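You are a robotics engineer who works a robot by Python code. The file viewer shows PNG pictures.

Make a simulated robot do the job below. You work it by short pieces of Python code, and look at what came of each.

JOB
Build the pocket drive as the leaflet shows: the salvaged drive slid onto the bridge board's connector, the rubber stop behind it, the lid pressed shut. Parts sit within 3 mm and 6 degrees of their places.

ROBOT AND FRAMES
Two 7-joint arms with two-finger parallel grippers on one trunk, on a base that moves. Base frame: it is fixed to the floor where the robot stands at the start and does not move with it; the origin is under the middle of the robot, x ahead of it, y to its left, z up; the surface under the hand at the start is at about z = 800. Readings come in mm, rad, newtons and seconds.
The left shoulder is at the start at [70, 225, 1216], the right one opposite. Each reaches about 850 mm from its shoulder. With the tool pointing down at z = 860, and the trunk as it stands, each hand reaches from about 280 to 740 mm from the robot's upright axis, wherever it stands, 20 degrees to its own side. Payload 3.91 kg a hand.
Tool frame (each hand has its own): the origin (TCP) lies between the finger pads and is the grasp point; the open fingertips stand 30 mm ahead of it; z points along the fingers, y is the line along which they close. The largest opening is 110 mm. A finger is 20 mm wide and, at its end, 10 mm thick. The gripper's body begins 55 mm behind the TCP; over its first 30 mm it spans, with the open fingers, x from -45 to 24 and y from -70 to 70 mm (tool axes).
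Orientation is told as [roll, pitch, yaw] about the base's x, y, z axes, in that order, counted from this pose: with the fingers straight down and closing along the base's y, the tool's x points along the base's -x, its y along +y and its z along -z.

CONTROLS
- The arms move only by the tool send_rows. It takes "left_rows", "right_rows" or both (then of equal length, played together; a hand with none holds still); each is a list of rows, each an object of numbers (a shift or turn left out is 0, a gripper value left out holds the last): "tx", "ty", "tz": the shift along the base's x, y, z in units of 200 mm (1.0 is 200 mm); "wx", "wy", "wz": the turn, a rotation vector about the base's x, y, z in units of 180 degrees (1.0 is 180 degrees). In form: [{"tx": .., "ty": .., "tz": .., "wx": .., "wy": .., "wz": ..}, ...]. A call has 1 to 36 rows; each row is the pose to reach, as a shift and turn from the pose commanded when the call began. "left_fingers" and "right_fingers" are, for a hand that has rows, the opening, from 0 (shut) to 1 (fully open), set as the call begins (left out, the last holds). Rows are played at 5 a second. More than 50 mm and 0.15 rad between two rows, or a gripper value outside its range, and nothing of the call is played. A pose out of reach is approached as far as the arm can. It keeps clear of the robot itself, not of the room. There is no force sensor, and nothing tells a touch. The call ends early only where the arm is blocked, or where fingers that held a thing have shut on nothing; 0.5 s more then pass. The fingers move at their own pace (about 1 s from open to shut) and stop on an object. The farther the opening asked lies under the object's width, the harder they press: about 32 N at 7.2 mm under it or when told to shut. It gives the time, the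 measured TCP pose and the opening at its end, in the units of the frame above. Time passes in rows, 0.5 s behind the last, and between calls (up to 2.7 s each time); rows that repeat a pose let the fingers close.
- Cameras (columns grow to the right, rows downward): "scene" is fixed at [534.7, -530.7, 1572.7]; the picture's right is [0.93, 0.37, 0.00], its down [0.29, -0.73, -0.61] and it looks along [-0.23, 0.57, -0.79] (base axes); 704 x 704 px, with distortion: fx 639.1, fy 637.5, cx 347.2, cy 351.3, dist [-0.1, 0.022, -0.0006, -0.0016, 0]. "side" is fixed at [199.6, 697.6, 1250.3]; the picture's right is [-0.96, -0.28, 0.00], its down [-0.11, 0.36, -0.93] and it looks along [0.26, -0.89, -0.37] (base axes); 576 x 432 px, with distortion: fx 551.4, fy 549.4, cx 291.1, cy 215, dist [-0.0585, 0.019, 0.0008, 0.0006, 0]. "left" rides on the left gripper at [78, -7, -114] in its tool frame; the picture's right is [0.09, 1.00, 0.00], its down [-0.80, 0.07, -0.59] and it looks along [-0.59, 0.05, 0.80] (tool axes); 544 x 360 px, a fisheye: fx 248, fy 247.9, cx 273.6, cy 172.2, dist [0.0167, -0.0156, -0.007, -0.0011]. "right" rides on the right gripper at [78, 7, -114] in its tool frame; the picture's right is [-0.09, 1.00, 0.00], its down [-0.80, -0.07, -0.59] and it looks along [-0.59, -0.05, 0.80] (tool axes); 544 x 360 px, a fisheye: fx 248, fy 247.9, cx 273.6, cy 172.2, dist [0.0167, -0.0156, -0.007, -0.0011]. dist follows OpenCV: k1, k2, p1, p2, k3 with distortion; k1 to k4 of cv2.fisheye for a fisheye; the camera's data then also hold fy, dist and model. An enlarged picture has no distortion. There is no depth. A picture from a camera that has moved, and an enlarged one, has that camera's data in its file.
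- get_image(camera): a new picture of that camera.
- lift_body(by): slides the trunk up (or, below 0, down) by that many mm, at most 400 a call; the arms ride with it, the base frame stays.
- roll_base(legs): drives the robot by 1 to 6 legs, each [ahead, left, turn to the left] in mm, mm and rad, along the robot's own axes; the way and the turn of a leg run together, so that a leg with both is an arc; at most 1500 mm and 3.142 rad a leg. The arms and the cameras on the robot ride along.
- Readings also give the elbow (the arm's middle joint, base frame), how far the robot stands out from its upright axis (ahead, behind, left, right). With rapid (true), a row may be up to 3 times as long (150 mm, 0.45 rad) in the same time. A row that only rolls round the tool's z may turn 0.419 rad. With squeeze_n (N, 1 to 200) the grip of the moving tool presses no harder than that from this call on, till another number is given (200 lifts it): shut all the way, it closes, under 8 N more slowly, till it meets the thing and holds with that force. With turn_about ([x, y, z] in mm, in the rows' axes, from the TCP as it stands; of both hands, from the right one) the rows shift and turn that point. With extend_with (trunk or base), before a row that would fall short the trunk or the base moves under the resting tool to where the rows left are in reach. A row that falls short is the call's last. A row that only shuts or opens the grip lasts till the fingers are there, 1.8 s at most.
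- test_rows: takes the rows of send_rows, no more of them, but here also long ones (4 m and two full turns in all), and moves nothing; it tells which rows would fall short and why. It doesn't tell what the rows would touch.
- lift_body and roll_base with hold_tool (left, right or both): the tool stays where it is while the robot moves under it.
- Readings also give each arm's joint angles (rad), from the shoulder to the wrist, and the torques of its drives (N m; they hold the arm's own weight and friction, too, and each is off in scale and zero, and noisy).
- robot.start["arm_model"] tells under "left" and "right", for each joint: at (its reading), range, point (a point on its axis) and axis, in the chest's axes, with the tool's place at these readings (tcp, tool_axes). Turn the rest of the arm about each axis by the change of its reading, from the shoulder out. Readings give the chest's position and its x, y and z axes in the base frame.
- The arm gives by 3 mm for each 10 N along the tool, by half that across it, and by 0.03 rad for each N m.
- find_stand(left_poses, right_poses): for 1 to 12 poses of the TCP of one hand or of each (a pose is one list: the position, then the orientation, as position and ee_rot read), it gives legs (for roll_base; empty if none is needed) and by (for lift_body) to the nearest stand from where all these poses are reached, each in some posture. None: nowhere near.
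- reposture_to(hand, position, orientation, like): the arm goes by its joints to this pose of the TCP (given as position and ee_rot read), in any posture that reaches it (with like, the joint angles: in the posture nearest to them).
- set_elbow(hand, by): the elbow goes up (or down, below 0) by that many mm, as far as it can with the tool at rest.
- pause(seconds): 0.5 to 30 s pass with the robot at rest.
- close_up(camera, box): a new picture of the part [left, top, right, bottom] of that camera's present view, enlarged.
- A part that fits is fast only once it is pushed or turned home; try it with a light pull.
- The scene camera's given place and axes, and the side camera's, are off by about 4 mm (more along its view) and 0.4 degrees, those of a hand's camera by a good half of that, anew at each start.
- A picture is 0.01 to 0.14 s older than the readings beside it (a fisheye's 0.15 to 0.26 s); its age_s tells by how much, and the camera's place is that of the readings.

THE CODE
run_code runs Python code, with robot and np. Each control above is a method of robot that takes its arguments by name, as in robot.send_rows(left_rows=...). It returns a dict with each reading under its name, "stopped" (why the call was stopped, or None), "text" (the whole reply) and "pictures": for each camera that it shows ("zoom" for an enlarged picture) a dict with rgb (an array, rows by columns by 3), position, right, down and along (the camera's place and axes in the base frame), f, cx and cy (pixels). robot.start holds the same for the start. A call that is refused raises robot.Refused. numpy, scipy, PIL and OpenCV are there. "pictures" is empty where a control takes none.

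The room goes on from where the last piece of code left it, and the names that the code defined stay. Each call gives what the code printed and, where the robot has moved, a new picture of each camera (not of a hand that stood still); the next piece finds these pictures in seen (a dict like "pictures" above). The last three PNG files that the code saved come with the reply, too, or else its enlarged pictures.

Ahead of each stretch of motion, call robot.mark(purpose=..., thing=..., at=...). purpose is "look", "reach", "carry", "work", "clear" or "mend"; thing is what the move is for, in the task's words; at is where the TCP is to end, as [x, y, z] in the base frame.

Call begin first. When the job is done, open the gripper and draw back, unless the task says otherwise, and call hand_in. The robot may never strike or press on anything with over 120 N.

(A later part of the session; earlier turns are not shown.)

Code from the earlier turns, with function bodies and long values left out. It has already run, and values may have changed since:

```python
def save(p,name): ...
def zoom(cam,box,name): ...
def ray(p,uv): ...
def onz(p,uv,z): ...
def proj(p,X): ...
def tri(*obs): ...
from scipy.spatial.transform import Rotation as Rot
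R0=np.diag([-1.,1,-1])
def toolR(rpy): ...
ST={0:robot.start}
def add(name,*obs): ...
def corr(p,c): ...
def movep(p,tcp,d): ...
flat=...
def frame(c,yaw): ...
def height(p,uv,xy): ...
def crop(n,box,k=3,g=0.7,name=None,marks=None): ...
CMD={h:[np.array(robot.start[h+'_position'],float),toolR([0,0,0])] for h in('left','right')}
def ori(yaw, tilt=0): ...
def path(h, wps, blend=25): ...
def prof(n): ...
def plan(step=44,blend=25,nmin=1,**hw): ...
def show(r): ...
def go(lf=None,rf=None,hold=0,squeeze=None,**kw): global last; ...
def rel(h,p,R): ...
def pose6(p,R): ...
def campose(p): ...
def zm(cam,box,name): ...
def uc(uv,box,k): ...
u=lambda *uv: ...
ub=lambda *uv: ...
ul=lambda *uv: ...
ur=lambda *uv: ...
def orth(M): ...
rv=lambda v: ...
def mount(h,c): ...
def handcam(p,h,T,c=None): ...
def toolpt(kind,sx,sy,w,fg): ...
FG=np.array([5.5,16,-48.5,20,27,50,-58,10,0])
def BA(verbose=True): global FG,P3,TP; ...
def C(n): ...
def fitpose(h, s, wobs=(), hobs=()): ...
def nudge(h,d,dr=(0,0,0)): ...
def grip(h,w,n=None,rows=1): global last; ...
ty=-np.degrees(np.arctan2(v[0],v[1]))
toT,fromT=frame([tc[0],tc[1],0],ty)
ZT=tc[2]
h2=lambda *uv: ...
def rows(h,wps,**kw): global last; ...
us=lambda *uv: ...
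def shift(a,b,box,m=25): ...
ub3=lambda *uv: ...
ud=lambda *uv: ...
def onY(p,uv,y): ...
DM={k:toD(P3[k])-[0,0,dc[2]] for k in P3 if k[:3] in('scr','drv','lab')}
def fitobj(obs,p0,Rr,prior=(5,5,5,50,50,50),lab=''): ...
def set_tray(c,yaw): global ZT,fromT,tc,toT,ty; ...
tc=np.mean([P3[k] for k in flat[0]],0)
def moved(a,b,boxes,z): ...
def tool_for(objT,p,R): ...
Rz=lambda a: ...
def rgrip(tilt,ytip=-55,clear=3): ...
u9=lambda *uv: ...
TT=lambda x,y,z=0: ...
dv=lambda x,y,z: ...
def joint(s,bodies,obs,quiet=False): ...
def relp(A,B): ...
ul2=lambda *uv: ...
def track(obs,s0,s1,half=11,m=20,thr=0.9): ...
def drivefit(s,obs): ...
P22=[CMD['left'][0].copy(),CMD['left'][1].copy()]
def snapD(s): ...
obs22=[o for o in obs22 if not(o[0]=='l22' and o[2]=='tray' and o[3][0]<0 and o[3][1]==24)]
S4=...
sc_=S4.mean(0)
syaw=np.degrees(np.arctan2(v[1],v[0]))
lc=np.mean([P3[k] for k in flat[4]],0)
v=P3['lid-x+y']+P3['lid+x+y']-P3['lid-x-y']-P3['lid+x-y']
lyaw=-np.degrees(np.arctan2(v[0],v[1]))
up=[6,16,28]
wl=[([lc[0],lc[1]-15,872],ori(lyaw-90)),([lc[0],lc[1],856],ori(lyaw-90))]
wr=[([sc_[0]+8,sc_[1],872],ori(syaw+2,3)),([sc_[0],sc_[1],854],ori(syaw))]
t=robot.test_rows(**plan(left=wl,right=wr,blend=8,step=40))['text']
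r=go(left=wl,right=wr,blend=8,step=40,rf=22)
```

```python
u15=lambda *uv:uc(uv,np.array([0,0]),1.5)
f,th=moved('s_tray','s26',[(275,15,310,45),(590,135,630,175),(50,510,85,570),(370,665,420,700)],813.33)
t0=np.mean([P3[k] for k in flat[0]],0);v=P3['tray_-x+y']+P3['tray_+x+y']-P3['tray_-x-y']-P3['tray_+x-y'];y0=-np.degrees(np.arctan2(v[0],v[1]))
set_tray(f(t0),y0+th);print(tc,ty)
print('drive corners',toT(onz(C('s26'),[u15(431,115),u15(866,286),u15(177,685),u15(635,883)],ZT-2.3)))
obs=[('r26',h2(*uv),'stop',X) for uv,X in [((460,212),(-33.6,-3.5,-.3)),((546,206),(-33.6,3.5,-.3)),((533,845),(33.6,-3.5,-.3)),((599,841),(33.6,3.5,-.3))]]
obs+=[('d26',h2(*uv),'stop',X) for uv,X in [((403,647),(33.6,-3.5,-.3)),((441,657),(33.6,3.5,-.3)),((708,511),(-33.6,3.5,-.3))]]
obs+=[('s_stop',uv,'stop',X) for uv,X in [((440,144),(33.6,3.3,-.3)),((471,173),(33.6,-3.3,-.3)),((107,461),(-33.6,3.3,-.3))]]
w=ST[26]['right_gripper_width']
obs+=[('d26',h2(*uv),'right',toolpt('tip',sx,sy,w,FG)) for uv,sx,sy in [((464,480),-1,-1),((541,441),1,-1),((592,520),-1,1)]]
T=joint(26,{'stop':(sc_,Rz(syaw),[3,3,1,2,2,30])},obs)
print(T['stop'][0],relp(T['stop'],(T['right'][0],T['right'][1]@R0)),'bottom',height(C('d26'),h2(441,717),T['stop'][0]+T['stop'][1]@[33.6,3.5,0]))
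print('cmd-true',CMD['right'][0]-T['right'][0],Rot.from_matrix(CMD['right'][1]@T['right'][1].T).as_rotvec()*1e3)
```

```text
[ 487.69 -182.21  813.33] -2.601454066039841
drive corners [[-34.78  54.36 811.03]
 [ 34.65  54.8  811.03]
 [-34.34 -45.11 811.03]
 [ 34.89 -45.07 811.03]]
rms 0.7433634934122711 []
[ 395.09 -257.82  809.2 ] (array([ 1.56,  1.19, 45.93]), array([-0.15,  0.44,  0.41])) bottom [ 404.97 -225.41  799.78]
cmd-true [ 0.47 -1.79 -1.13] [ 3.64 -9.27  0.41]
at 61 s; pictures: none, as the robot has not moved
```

```python
sc_=T['stop'][0];syaw=Rot.from_matrix(T['stop'][1]).as_euler('zyx',degrees=True)[0]
CMD['right']=[T['right'][0].copy(),T['right'][1].copy()]
RS=ori(syaw)
go(right=[([sc_[0],sc_[1],834.5],RS)],step=11)
r=grip('right',0,6);ST[27]=r
zm('right',[215,60,335,200],'r27');zm('side',[295,195,375,260],'d27')
crop('r27',(0,0,544,544),2,0.7);crop('d27',(0,0,576,435),2,0.7)
```

```text
t 62.4 stopped None
left [541.2, 38.2, 854.7] err [ 1.65 -0.26 -1.3 ] mrad [ 5.   -2.   -0.86] w 98.3 
   q [1.777, 0.597, -2.21, 1.546, -1.056, 0.176, 0.941] tq [17.13, -0.77, 9.52, -2.45, 0.17, 0.03, 0.15]
right [394.6, -258.3, 833.4] err [-0.49 -0.48 -1.1 ] mrad [ 0.69 -3.54 -3.77] w 20.8 
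   q [1.66, 0.431, -2.079, 1.963, -1.101, -0.108, 1.883] tq [14.03, 0.17, 6.38, 0.34, 0.05, -0.18, 0.02]
chest [25.1, -178.4, 1214.5]
t 63.7 stopped None
left [541.3, 38.3, 854.6] err [ 1.75 -0.16 -1.4 ] mrad [ 5.    0.   -0.85] w 98.3 
   q [1.777, 0.597, -2.21, 1.545, -1.056, 0.176, 0.941] tq [16.84, -1.31, 9.69, -2.35, 0.21, 0.02, 0.2]
right [394.8, -258.1, 833.6] err [-0.29 -0.28 -0.9 ] mrad [-0.39 -0.92 -3.76] w 7.2 
   q [1.66, 0.429, -2.079, 1.96, -1.103, -0.103, 1.883] tq [14.56, 0.08, 6.33, 0.66, -0.05, -0.08, -0.02]
chest [25.1, -178.3, 1214.5]
at 64 s; pictures: scene, right, side, d27.png, crop_r27.png, crop_d27.png
```

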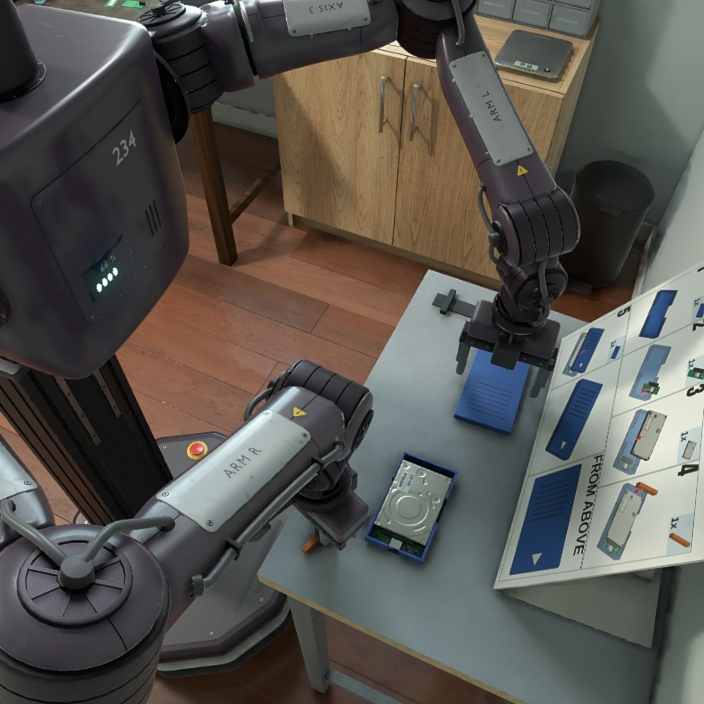

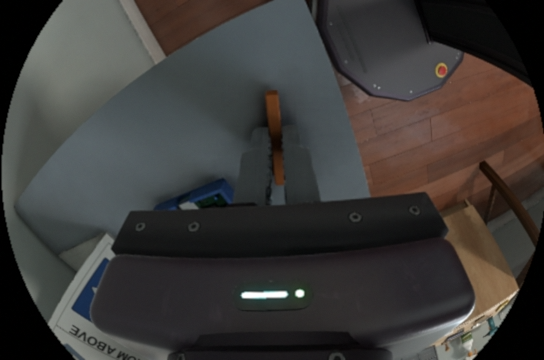

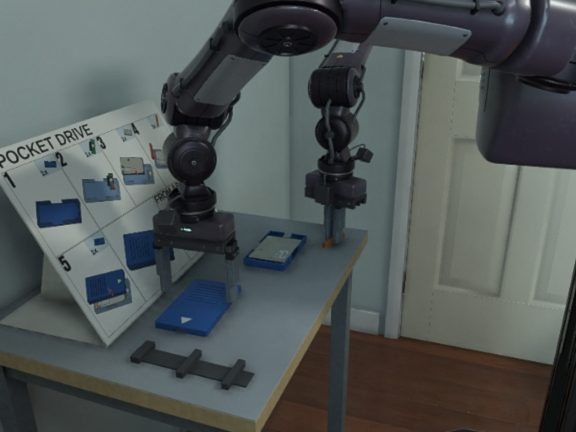

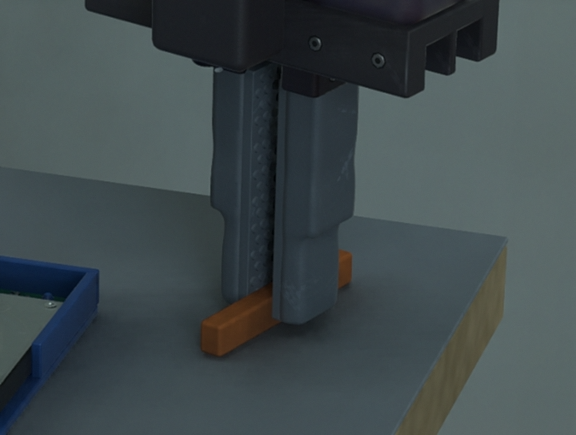

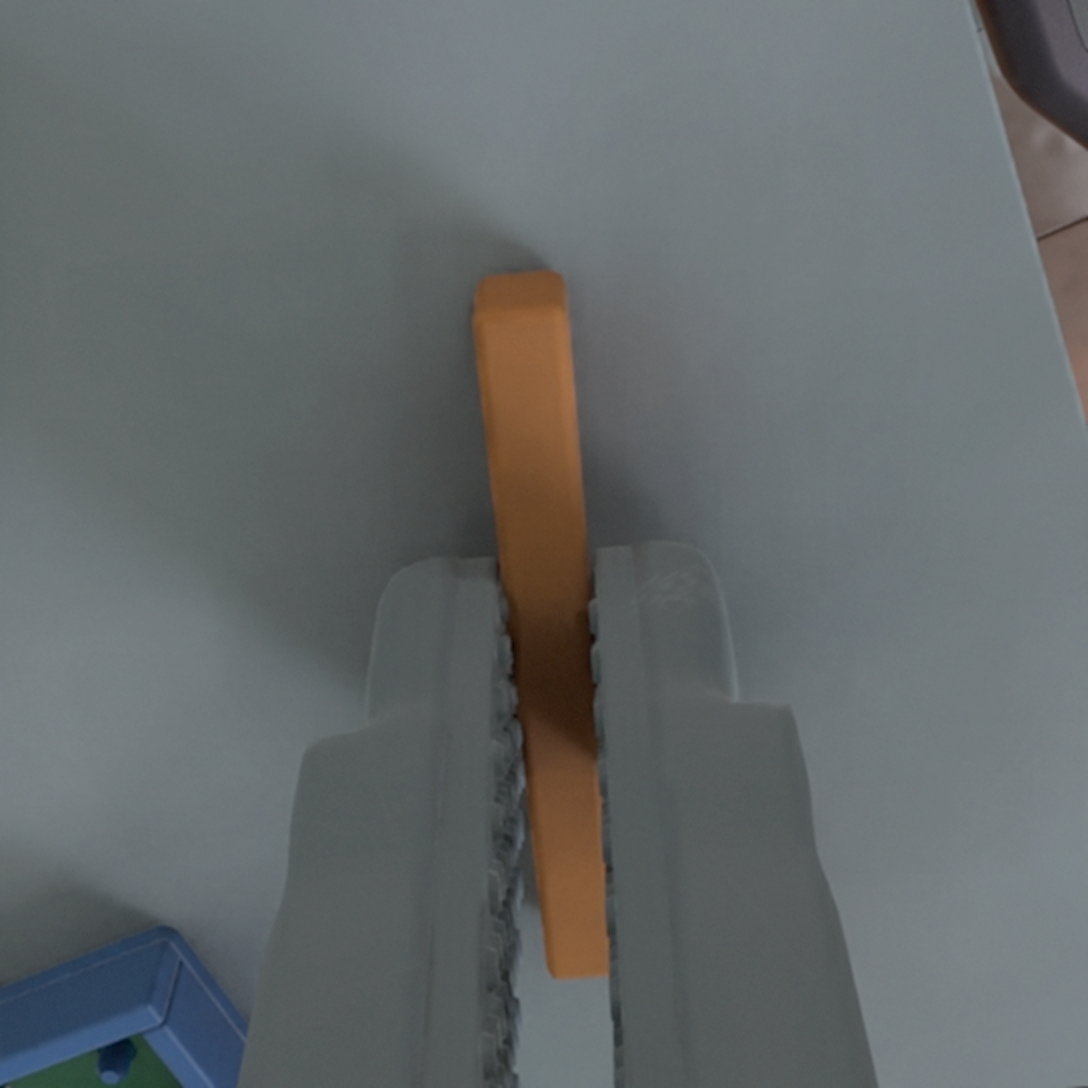

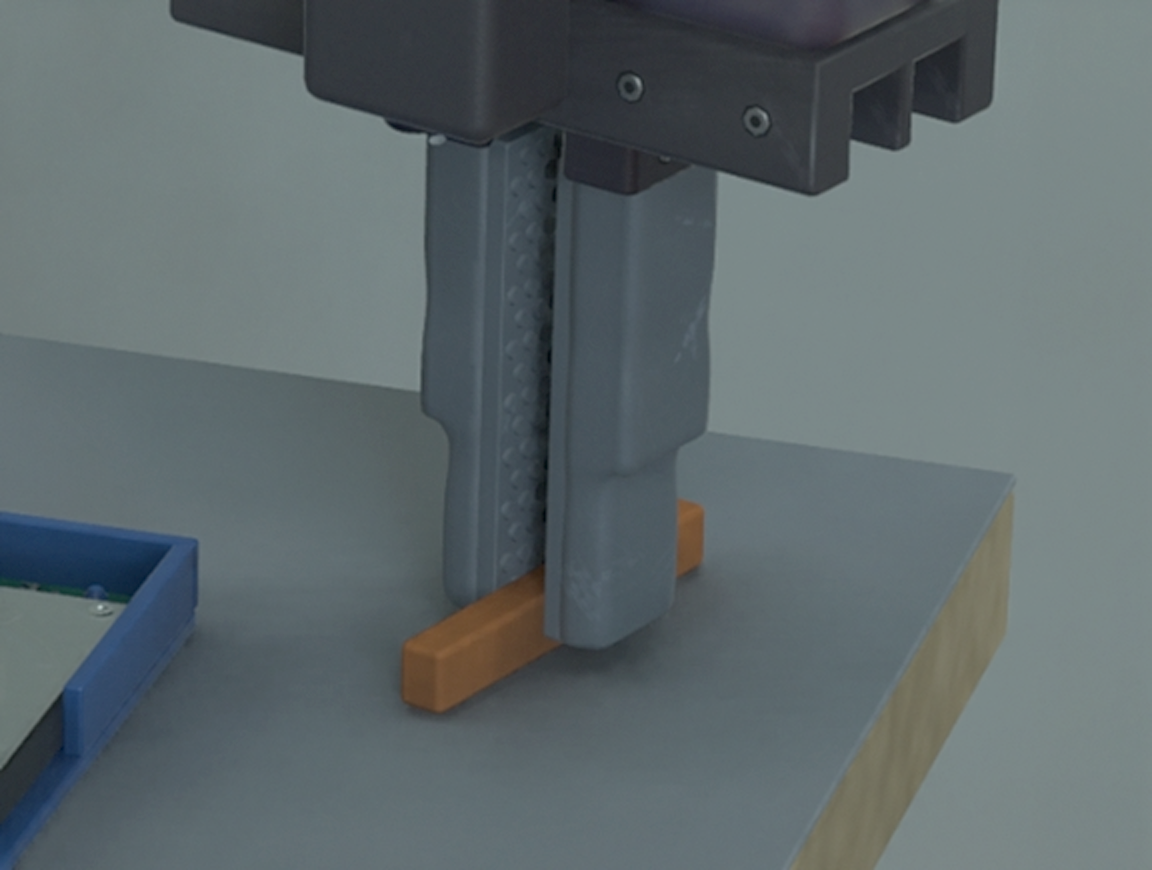

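```python
g=fromT([0,59.1,850]);RS2=ori(ty);p=CMD['right'][0]
wr=[(p+[0,0,28],RS),(g+[0,0,12],RS2),(g,RS2)]
t=robot.test_rows(**plan(right=wr,blend=5,step=28))['text'];print(t);assert 'every row' in t
robot.mark(purpose='carry',thing='rubber stop',at=list(map(float,fromT([0,59.1,843.6]))))
r=go(right=wr,blend=5,step=28);ST[28]=r
zm('right',[215,60,335,200],'r28');zm('side',[232,222,302,277],'d28');zm('scene',[390,430,470,510],'s28')
print(shift('r27','r28',(232,130,292,190)))
crop('r28',(0,0,544,544),2,0.7);crop('d28',(0,0,576,435),2,0.7);crop('s28',(0,0,704,704),1,0.7)
```

```text
every row is in reach
t 67.7 stopped None
left [541.6, 38.6, 854.8] err [ 2.05  0.14 -1.2 ] mrad [ 5.   -2.   -0.86] w 98.3 
   q [1.778, 0.595, -2.21, 1.546, -1.056, 0.176, 0.942] tq [16.51, -1.18, 9.72, -2.41, 0.26, 0.04, 0.15]
right [491.6, -122.9, 849.9] err [ 1.23  0.27 -0.1 ] mrad [-5.04 -0.77  0.4 ] w 7.2 
   q [1.522, -0.016, -1.854, 1.272, -1.29, 0.028, 2.915] tq [17.22, 0.4, 6.88, -0.17, 0.1, -0.14, 0.0]
chest [25.8, -176.9, 1215.8]
[ -1.03 -17.48   0.76]
at 68 s; pictures: scene, right, side, crop_r28.png, crop_d28.png, crop_s28.png
```

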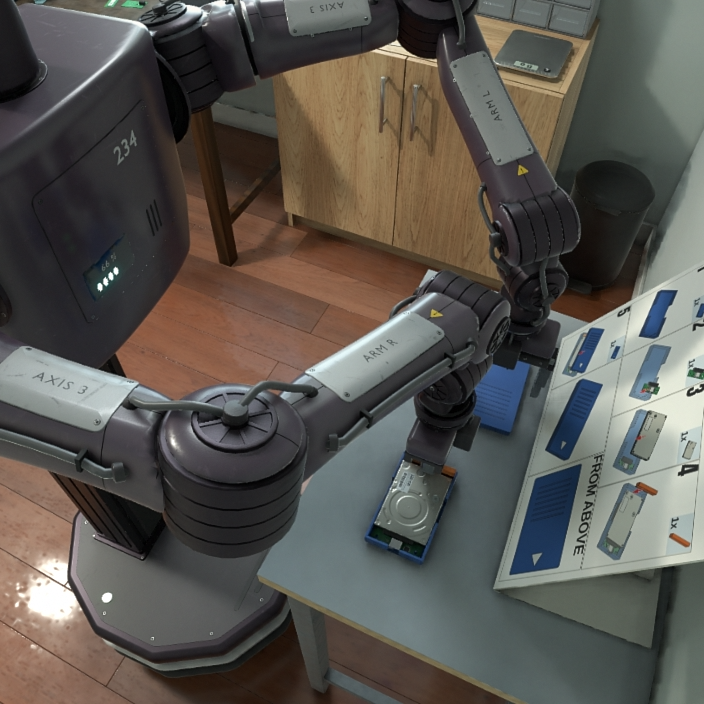

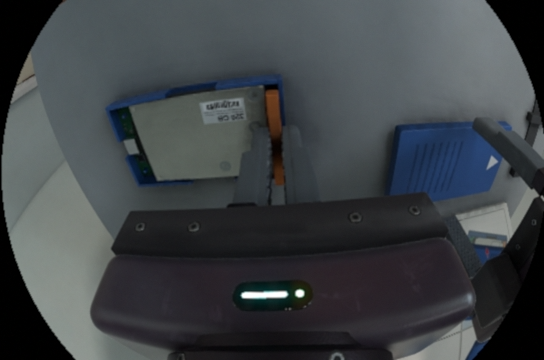

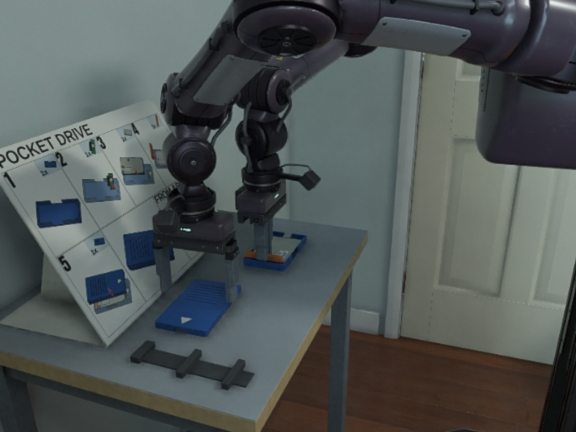

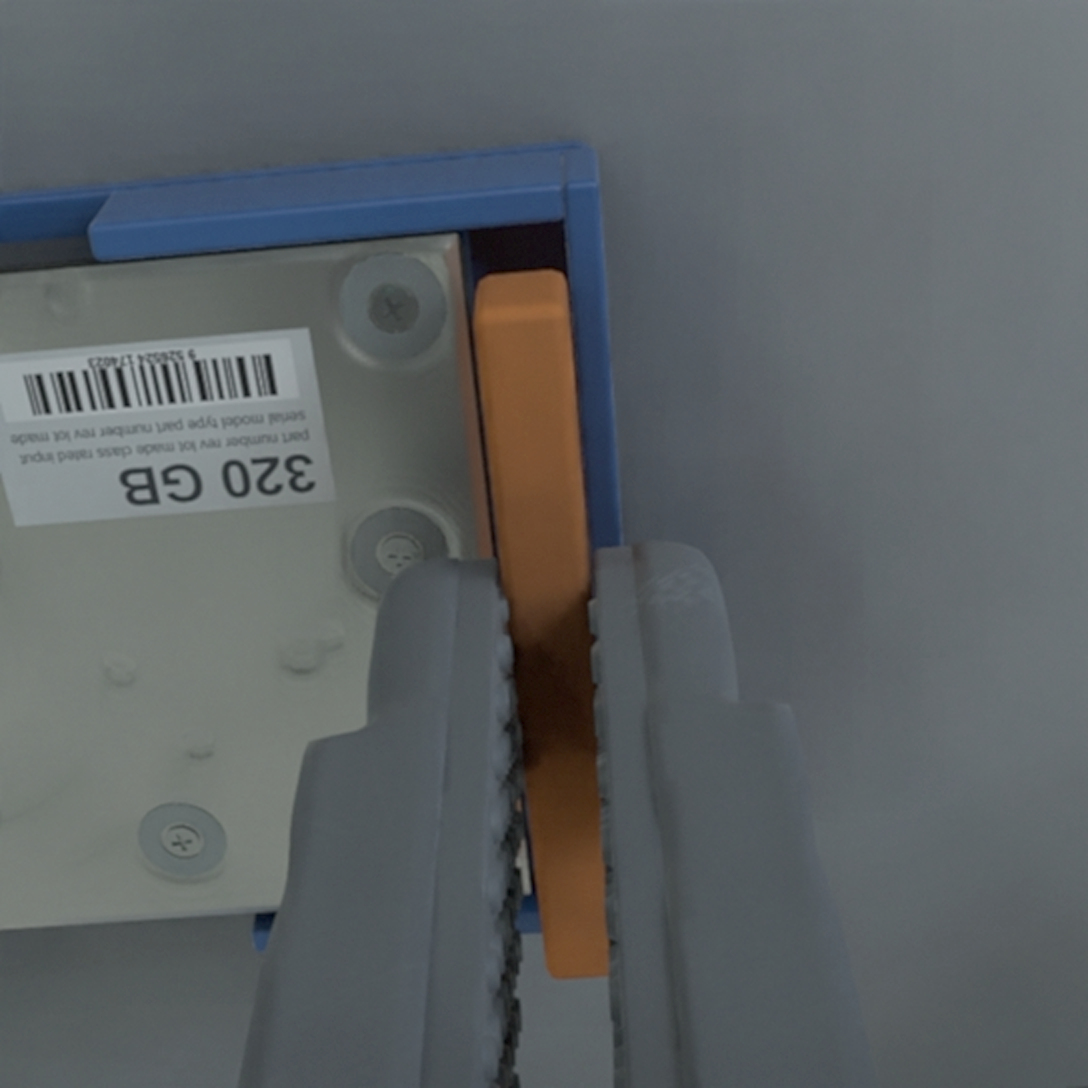

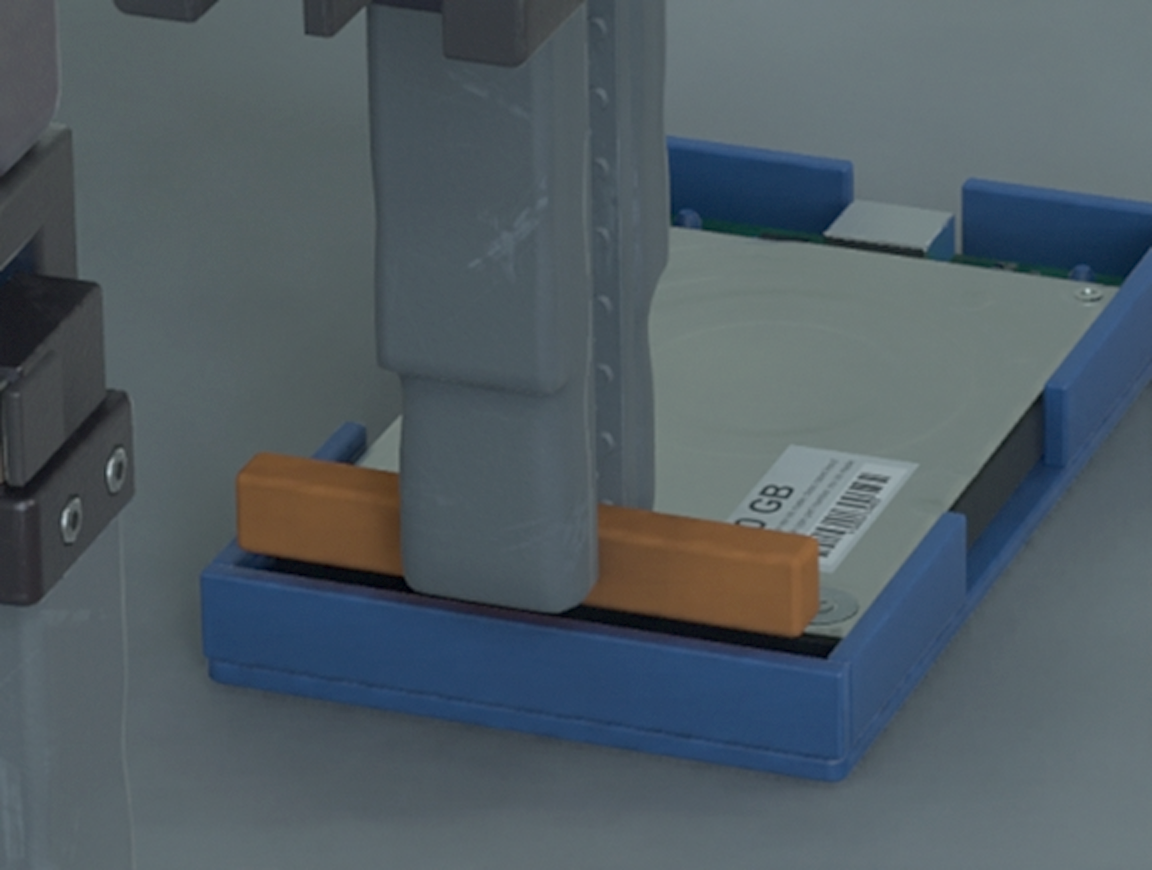

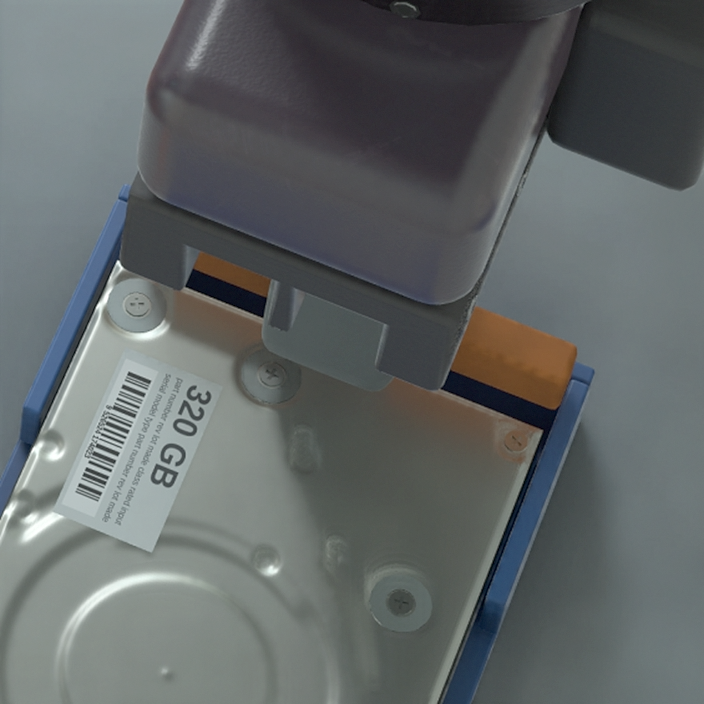

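```python
DinT=lambda k:np.array([0.1,4.75,-2.3])+Rz(-90)@DM[k]
obs=[('r28',h2(*uv),'stop',X) for uv,X in [((473,318),(-33.6,-3.5,-.3)),((572,311),(-33.6,3.5,-.3)),((549,979),(33.6,-3.5,-.3)),((476,273),(-33.6,-3.5,-9.2)),((567,267),(-33.6,3.5,-9.2))]]
obs+=[('d28',h2(*uv),'stop',X) for uv,X in [((235,472),(33.6,3.5,-.3)),((256,452),(33.6,-3.5,-.3)),((819,539),(-33.6,-3.5,-.3)),((800,638),(-33.6,3.5,-9.2)),((237,550),(33.6,3.5,-9.2))]]
obs+=[('s28',(578,346),'stop',(33.6,3.5,-.3)),('s28',(555,411),'stop',(33.6,-3.5,-9.2))]
obs+=[('r28',h2(*uv),'tray',X) for uv,X in [((600,182),(-38.5,66,0)),((565,220),(-36,63.5,0)),((87,229),(-38.5,24,0)),((393,307),DinT('scr3')),((400,554),DinT('scr2')),((182,840),DinT('scr1')),((309,327),DinT('lab1')),((335,500),DinT('lab2')),((14,527),DinT('lab3')),((459,233),DinT('drv-x-y')),((531,895),DinT('drv-x+y'))]]
obs+=[('d28',h2(*uv),'tray',X) for uv,X in [((200,571),(38.5,66,0)),((843,672),(-38.5,66,0)),((967,515),(-38.5,24,0)),((790,445),DinT('lab3')),((919,463),DinT('lab4'))]]
obs+=[('s28',uv,'tray',X) for uv,X in [((595,371),(38.5,66,0)),((124,184),(-38.5,66,0)),((137,305),DinT('scr3')),((271,374),DinT('scr2')),((401,601),DinT('scr1'))]]
T=joint(28,{'stop':(fromT([0,59,825]),Rz(ty),[3,3,3,8,8,30]),'tray':(tc,Rz(ty),[.5,.5,.4,3,3,5])},obs)
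print('stop in tray',relp(T['tray'],T['stop']),'tool in tray',relp(T['tray'],(T['right'][0],T['right'][1]@R0)))
```

```text
rms 1.4725659037335277 [('r28', 'stop', (-33.6, 3.5, -0.3), [-3.6, -1.8]), ('r28', 'stop', (-33.6, -3.5, -9.2), [1.8, 3.0]), ('r28', 'stop', (-33.6, 3.5, -9.2), [-1.5, 2.4]), ('d28', 'stop', (33.6, 3.5, -0.3), [0.3, 2.8]), ('r28', 'tray', (-38.5, 66.0, 0.0), [-2.2, -1.9]), ('r28', 'tray', (-36.0, 63.5, 0.0), [1.1, -3.8]), ('r28', 'tray', (-38.5, 24.0, 0.0), [-0.2, -3.5]), ('r28', 'tray', (-11.6, 40.8, -1.1), [1.7, 2.0]), ('s28', 'tray', (-5.7, 45.6, -1.4), [2.6, 1.2])]
stop in tray (array([ 1.78, 59.54, 11.15]), array([ 0.17, -0.06, -0.1 ])) tool in tray (array([ 0.79, 59.92, 36.51]), array([ 0.23, -0.16, -0.41]))
at 68 s; pictures: none, as the robot has not moved
```

```python
r=rows('right',[nudge('right',dv(-1.7,-0.45,z),(0,0,-0.1)) for z in (-0.5,-2,-4,-5.4)]);ST[29]=r
zm('right',[215,60,335,200],'r29');zm('side',[232,222,302,277],'d29');zm('scene',[390,430,470,510],'s29')
crop('r29',(100,40,444,544),2,0.7);crop('d29',(0,0,576,435),2,0.7);crop('s29',(0,0,704,704),1,0.7)
```

```text
t 68.8 stopped None
left [541.5, 38.7, 854.9] err [ 1.95  0.24 -1.1 ] mrad [ 5.   -2.   -0.86] w 98.3 
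   q [1.777, 0.595, -2.21, 1.545, -1.056, 0.176, 0.942] tq [16.67, -1.21, 9.93, -2.49, 0.23, 0.08, 0.08]
right [489.2, -123.7, 843.7] err [ 0.55 -0.16 -0.9 ] mrad [-5.04 -0.77  2.15] w 7.2 
   q [1.513, -0.012, -1.857, 1.279, -1.283, 0.017, 2.916] tq [15.61, -0.19, 6.12, -0.15, 0.16, -0.14, -0.07]
chest [25.5, -176.9, 1215.8]
at 69 s; pictures: scene, right, side, crop_r29.png, crop_d29.png, crop_s29.png
```

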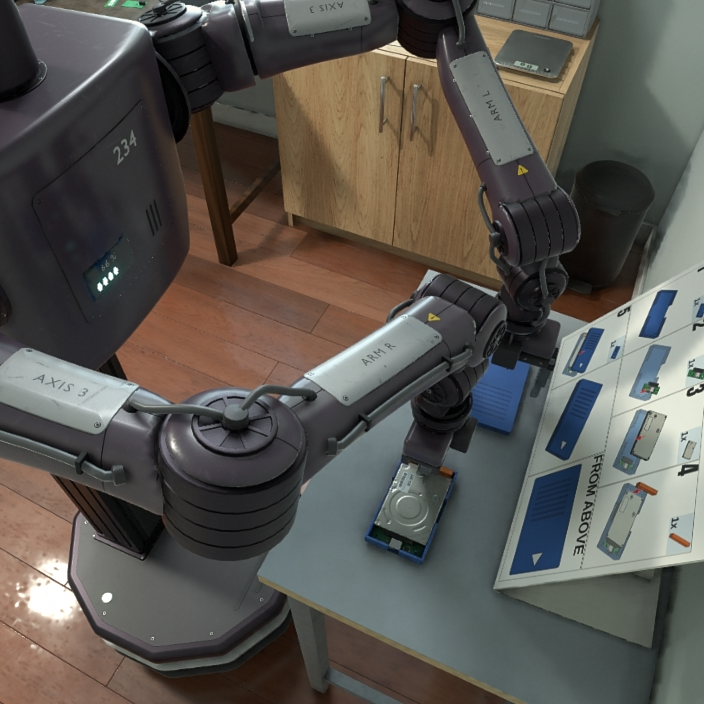

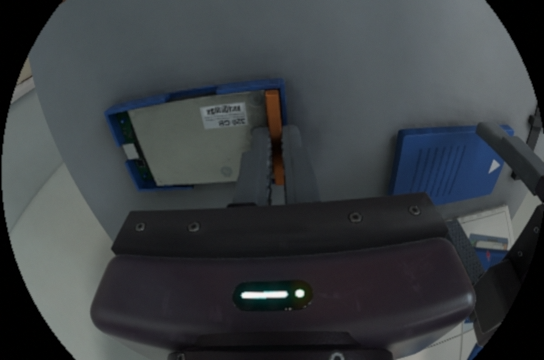

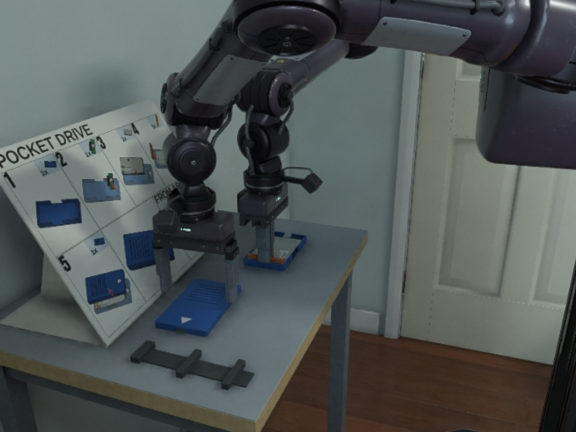

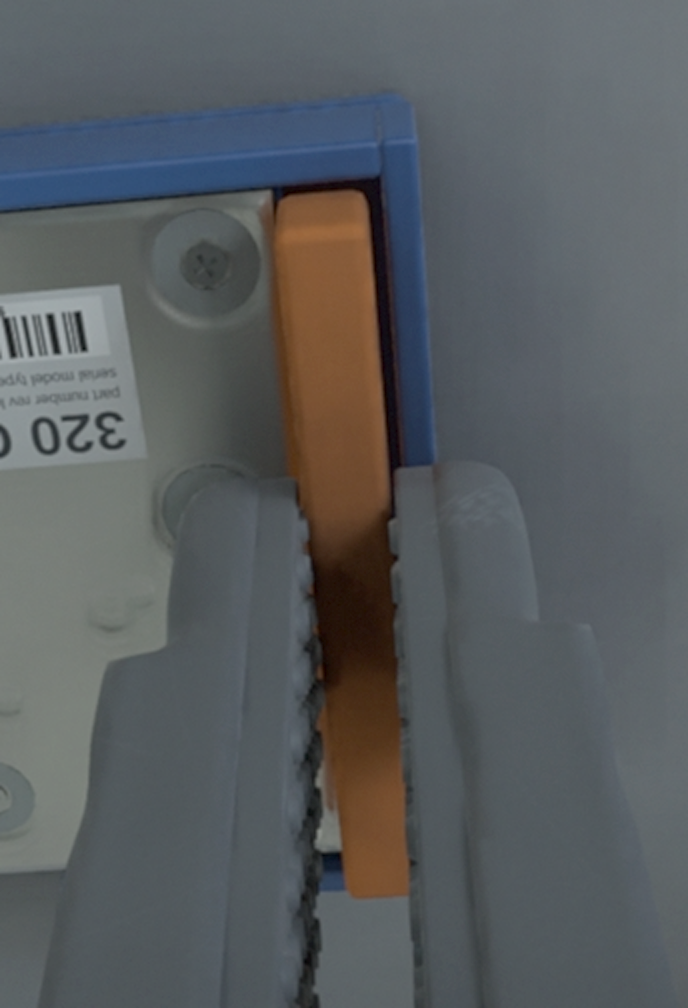

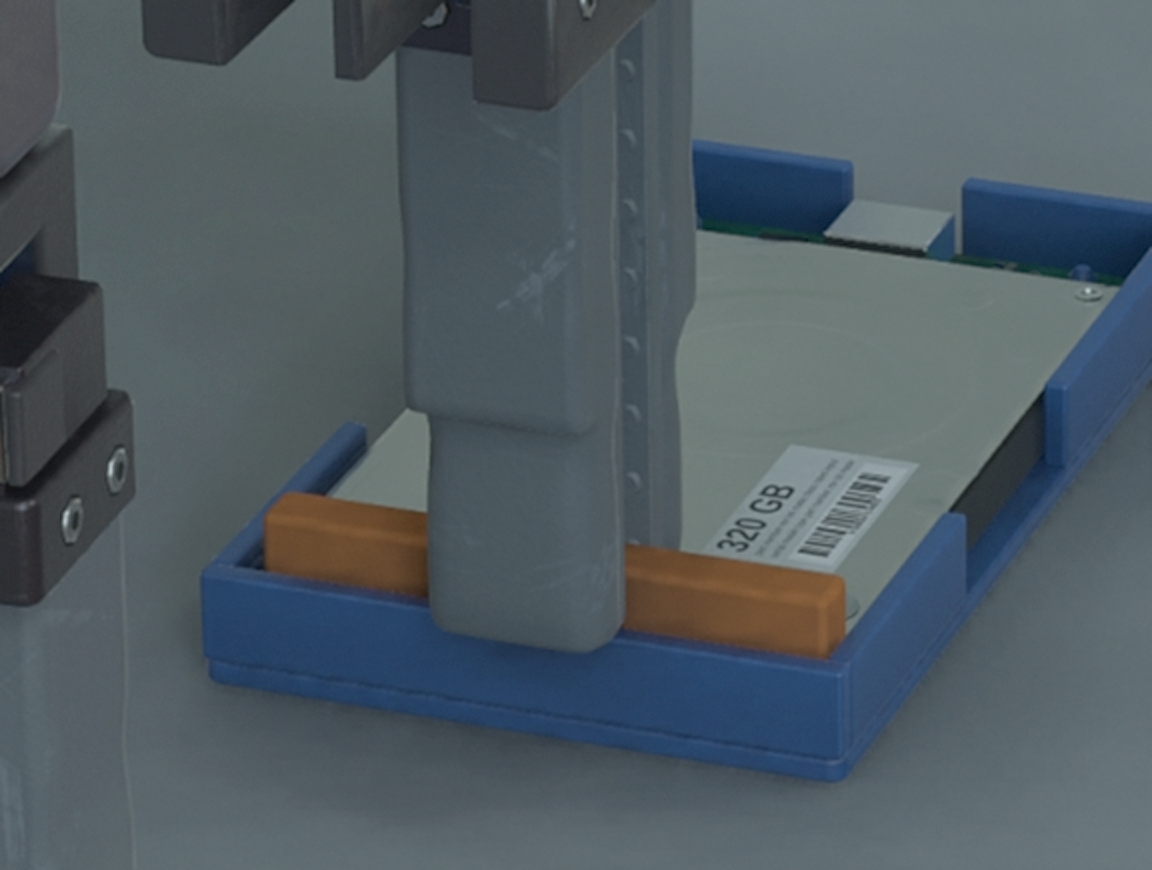

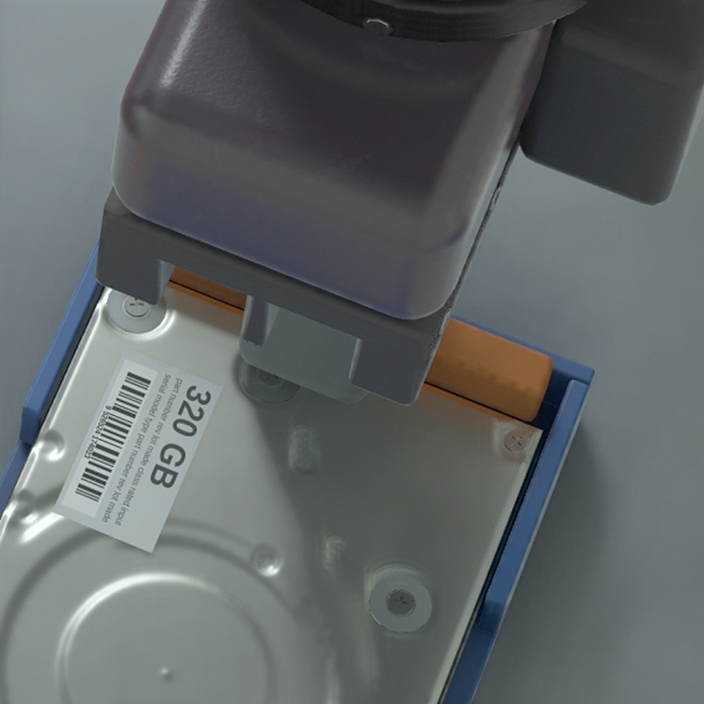

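```python
rows('right',[nudge('right',dv(0.6,0.2,-0.6))])
r=grip('right',14);ST[30]=r
zm('right',[215,60,335,200],'r30');zm('side',[232,222,302,277],'d30');zm('scene',[390,430,470,510],'s30')
crop('r30',(100,40,444,544),2,0.7);crop('d30',(0,0,576,435),2,0.7);crop('s30',(0,0,704,704),1,0.7)
```

```text
t 69.2 stopped None
left [541.5, 38.8, 854.8] err [ 1.95  0.34 -1.2 ] mrad [ 5.   -2.   -0.86] w 98.3 
   q [1.777, 0.595, -2.21, 1.545, -1.056, 0.176, 0.941] tq [16.76, -1.93, 9.73, -2.65, 0.17, 0.03, 0.1]
right [489.2, -123.7, 843.6] err [-0.06 -0.33 -0.4 ] mrad [-5.04 -0.77  2.15] w 7.2 
   q [1.511, -0.012, -1.857, 1.278, -1.283, 0.017, 2.916] tq [16.45, 0.33, 5.97, -0.81, 0.07, -0.27, -0.09]
chest [25.4, -176.9, 1215.8]
t 70.1 stopped None
left [541.3, 38.5, 854.9] err [ 1.75  0.04 -1.1 ] mrad [ 5.   -2.   -2.86] w 98.3 
   q [1.777, 0.595, -2.21, 1.543, -1.056, 0.178, 0.941] tq [17.06, -1.14, 9.84, -2.25, 0.08, 0.02, 0.14]
right [488.8, -125.1, 843.0] err [-0.46 -1.73 -1.  ] mrad [-6.04 -0.73  4.15] w 13.5 
   q [1.511, -0.012, -1.857, 1.272, -1.285, 0.021, 2.911] tq [15.77, -1.02, 6.26, -0.42, 0.62, -0.18, 0.0]
chest [25.0, -177.4, 1215.3]
at 70 s; pictures: scene, right, side, crop_r30.png, crop_d30.png, crop_s30.png
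```

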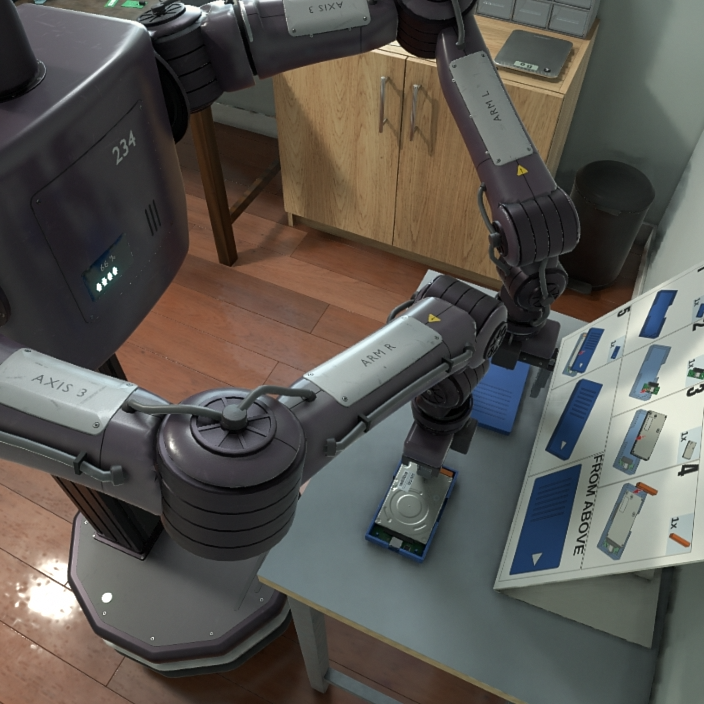

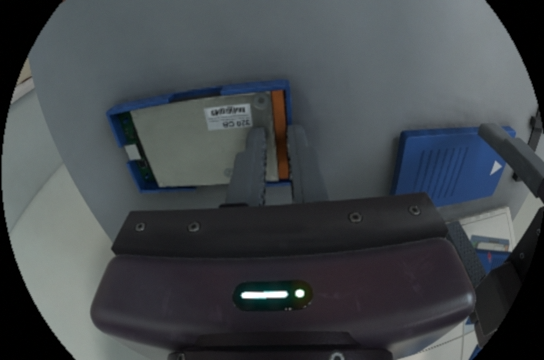

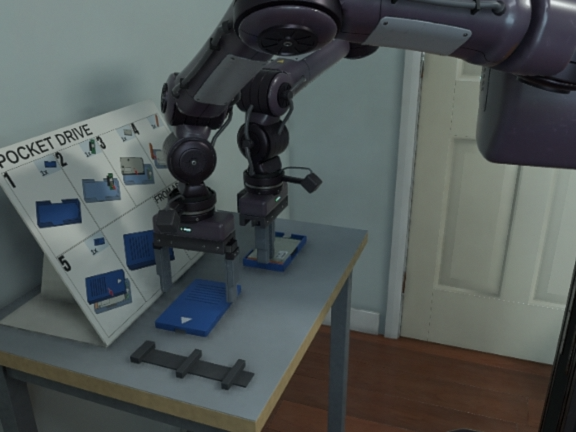

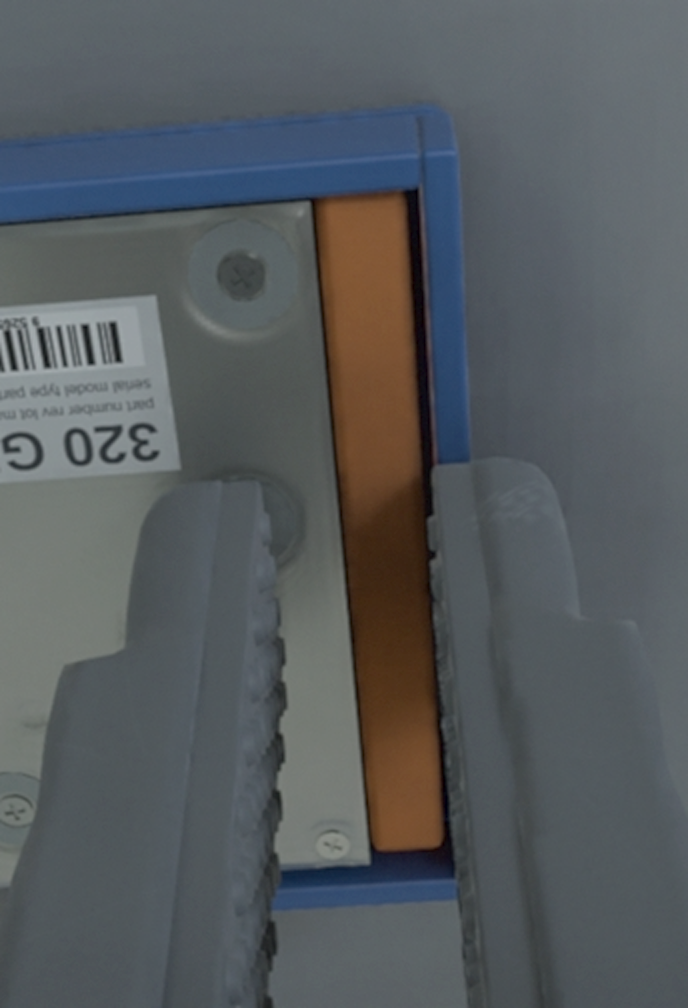

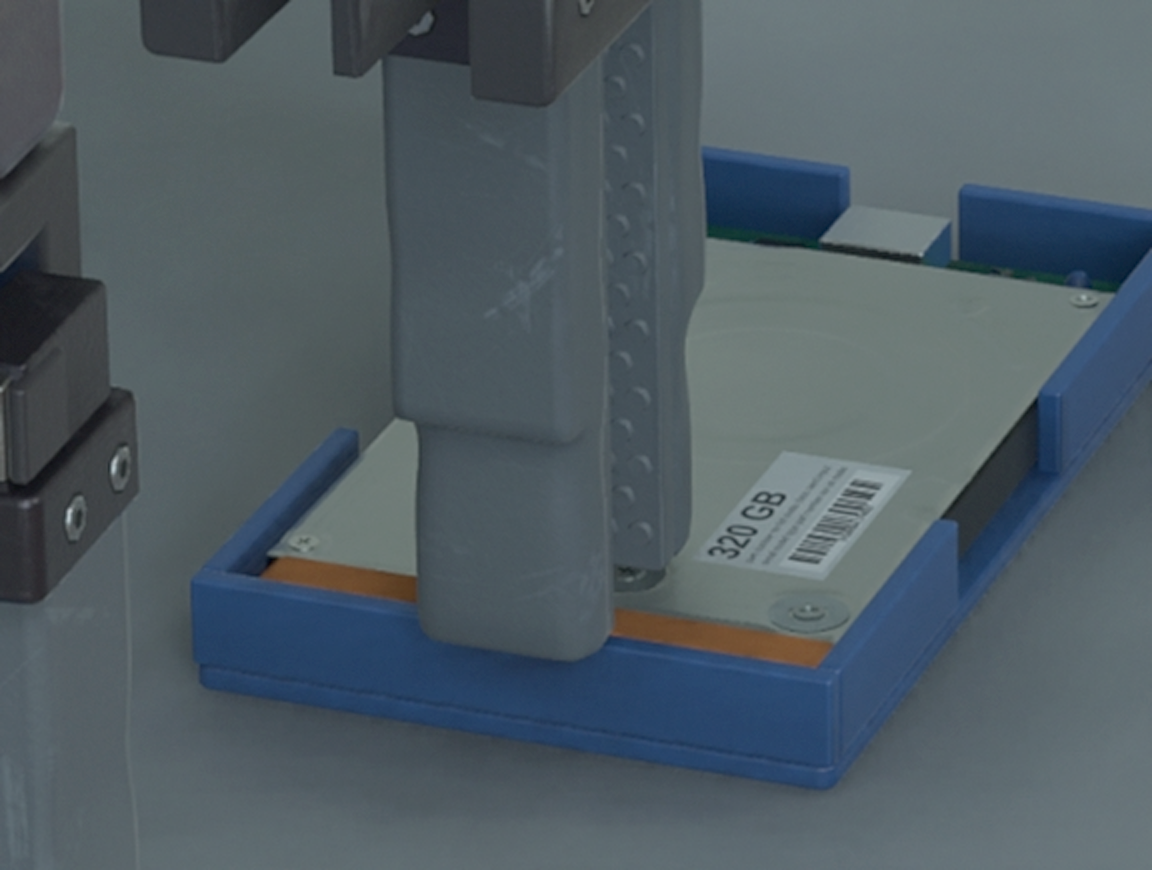

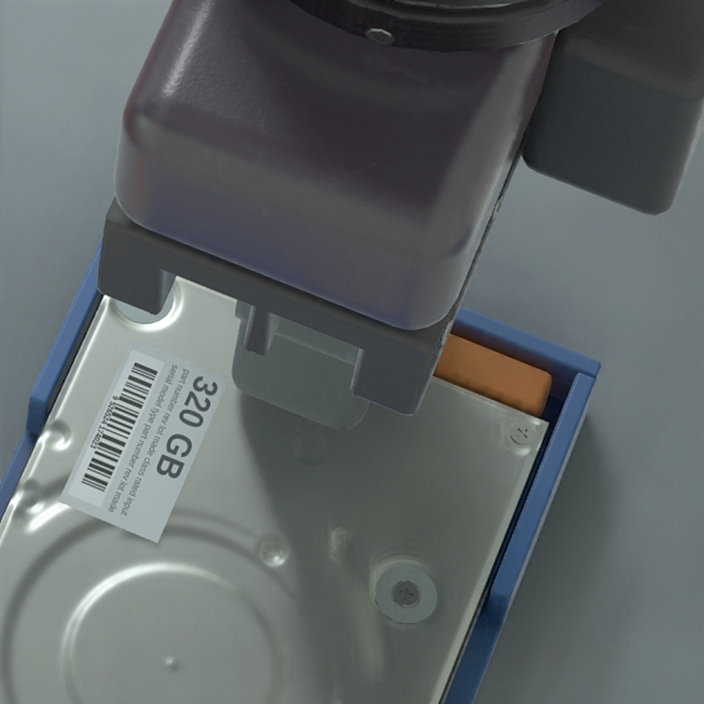

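```python
p=CMD['right'][0];Rp=np.array([420,-380,905.])
wr=[(p+[0,0,45],CMD['right'][1]),(Rp,ori(65,28))]
t=robot.test_rows(**plan(right=wr,blend=12))['text'];print(t);assert 'every row' in t
robot.mark(purpose='clear',thing='rubber stop',at=list(map(float,Rp)))
r=go(right=wr,blend=12);ST[31]=r
zm('left',[170,0,380,205],'l31');zm('side',[145,240,260,345],'d31');zm('scene',[355,447,472,564],'s31')
crop('l31',(0,0,544,544),2,0.7);crop('d31',(0,0,576,435),2,0.7);crop('s31',(0,0,704,704),1.5,0.7)
```

```text
every row is in reach
t 73.6 stopped None
left [540.0, 36.2, 856.5] err [ 0.45 -2.26  0.5 ] mrad [ 6.    1.   -0.85] w 98.3 
   q [1.772, 0.592, -2.211, 1.538, -1.051, 0.176, 0.939] tq [17.11, -0.91, 9.81, -2.61, 0.17, 0.05, 0.08]
right [421.5, -381.8, 903.8] err [ 1.5 -1.8 -1.2] mrad [ 1.12 -5.4  -5.82] w 14.1 
   q [1.719, 1.346, -2.046, 2.206, -0.81, -0.01, 1.223] tq [8.79, -1.22, 6.59, 1.74, 1.12, -0.02, 0.0]
chest [25.4, -179.1, 1217.1]
at 74 s; pictures: scene, right, side, crop_l31.png, crop_d31.png, crop_s31.png
```

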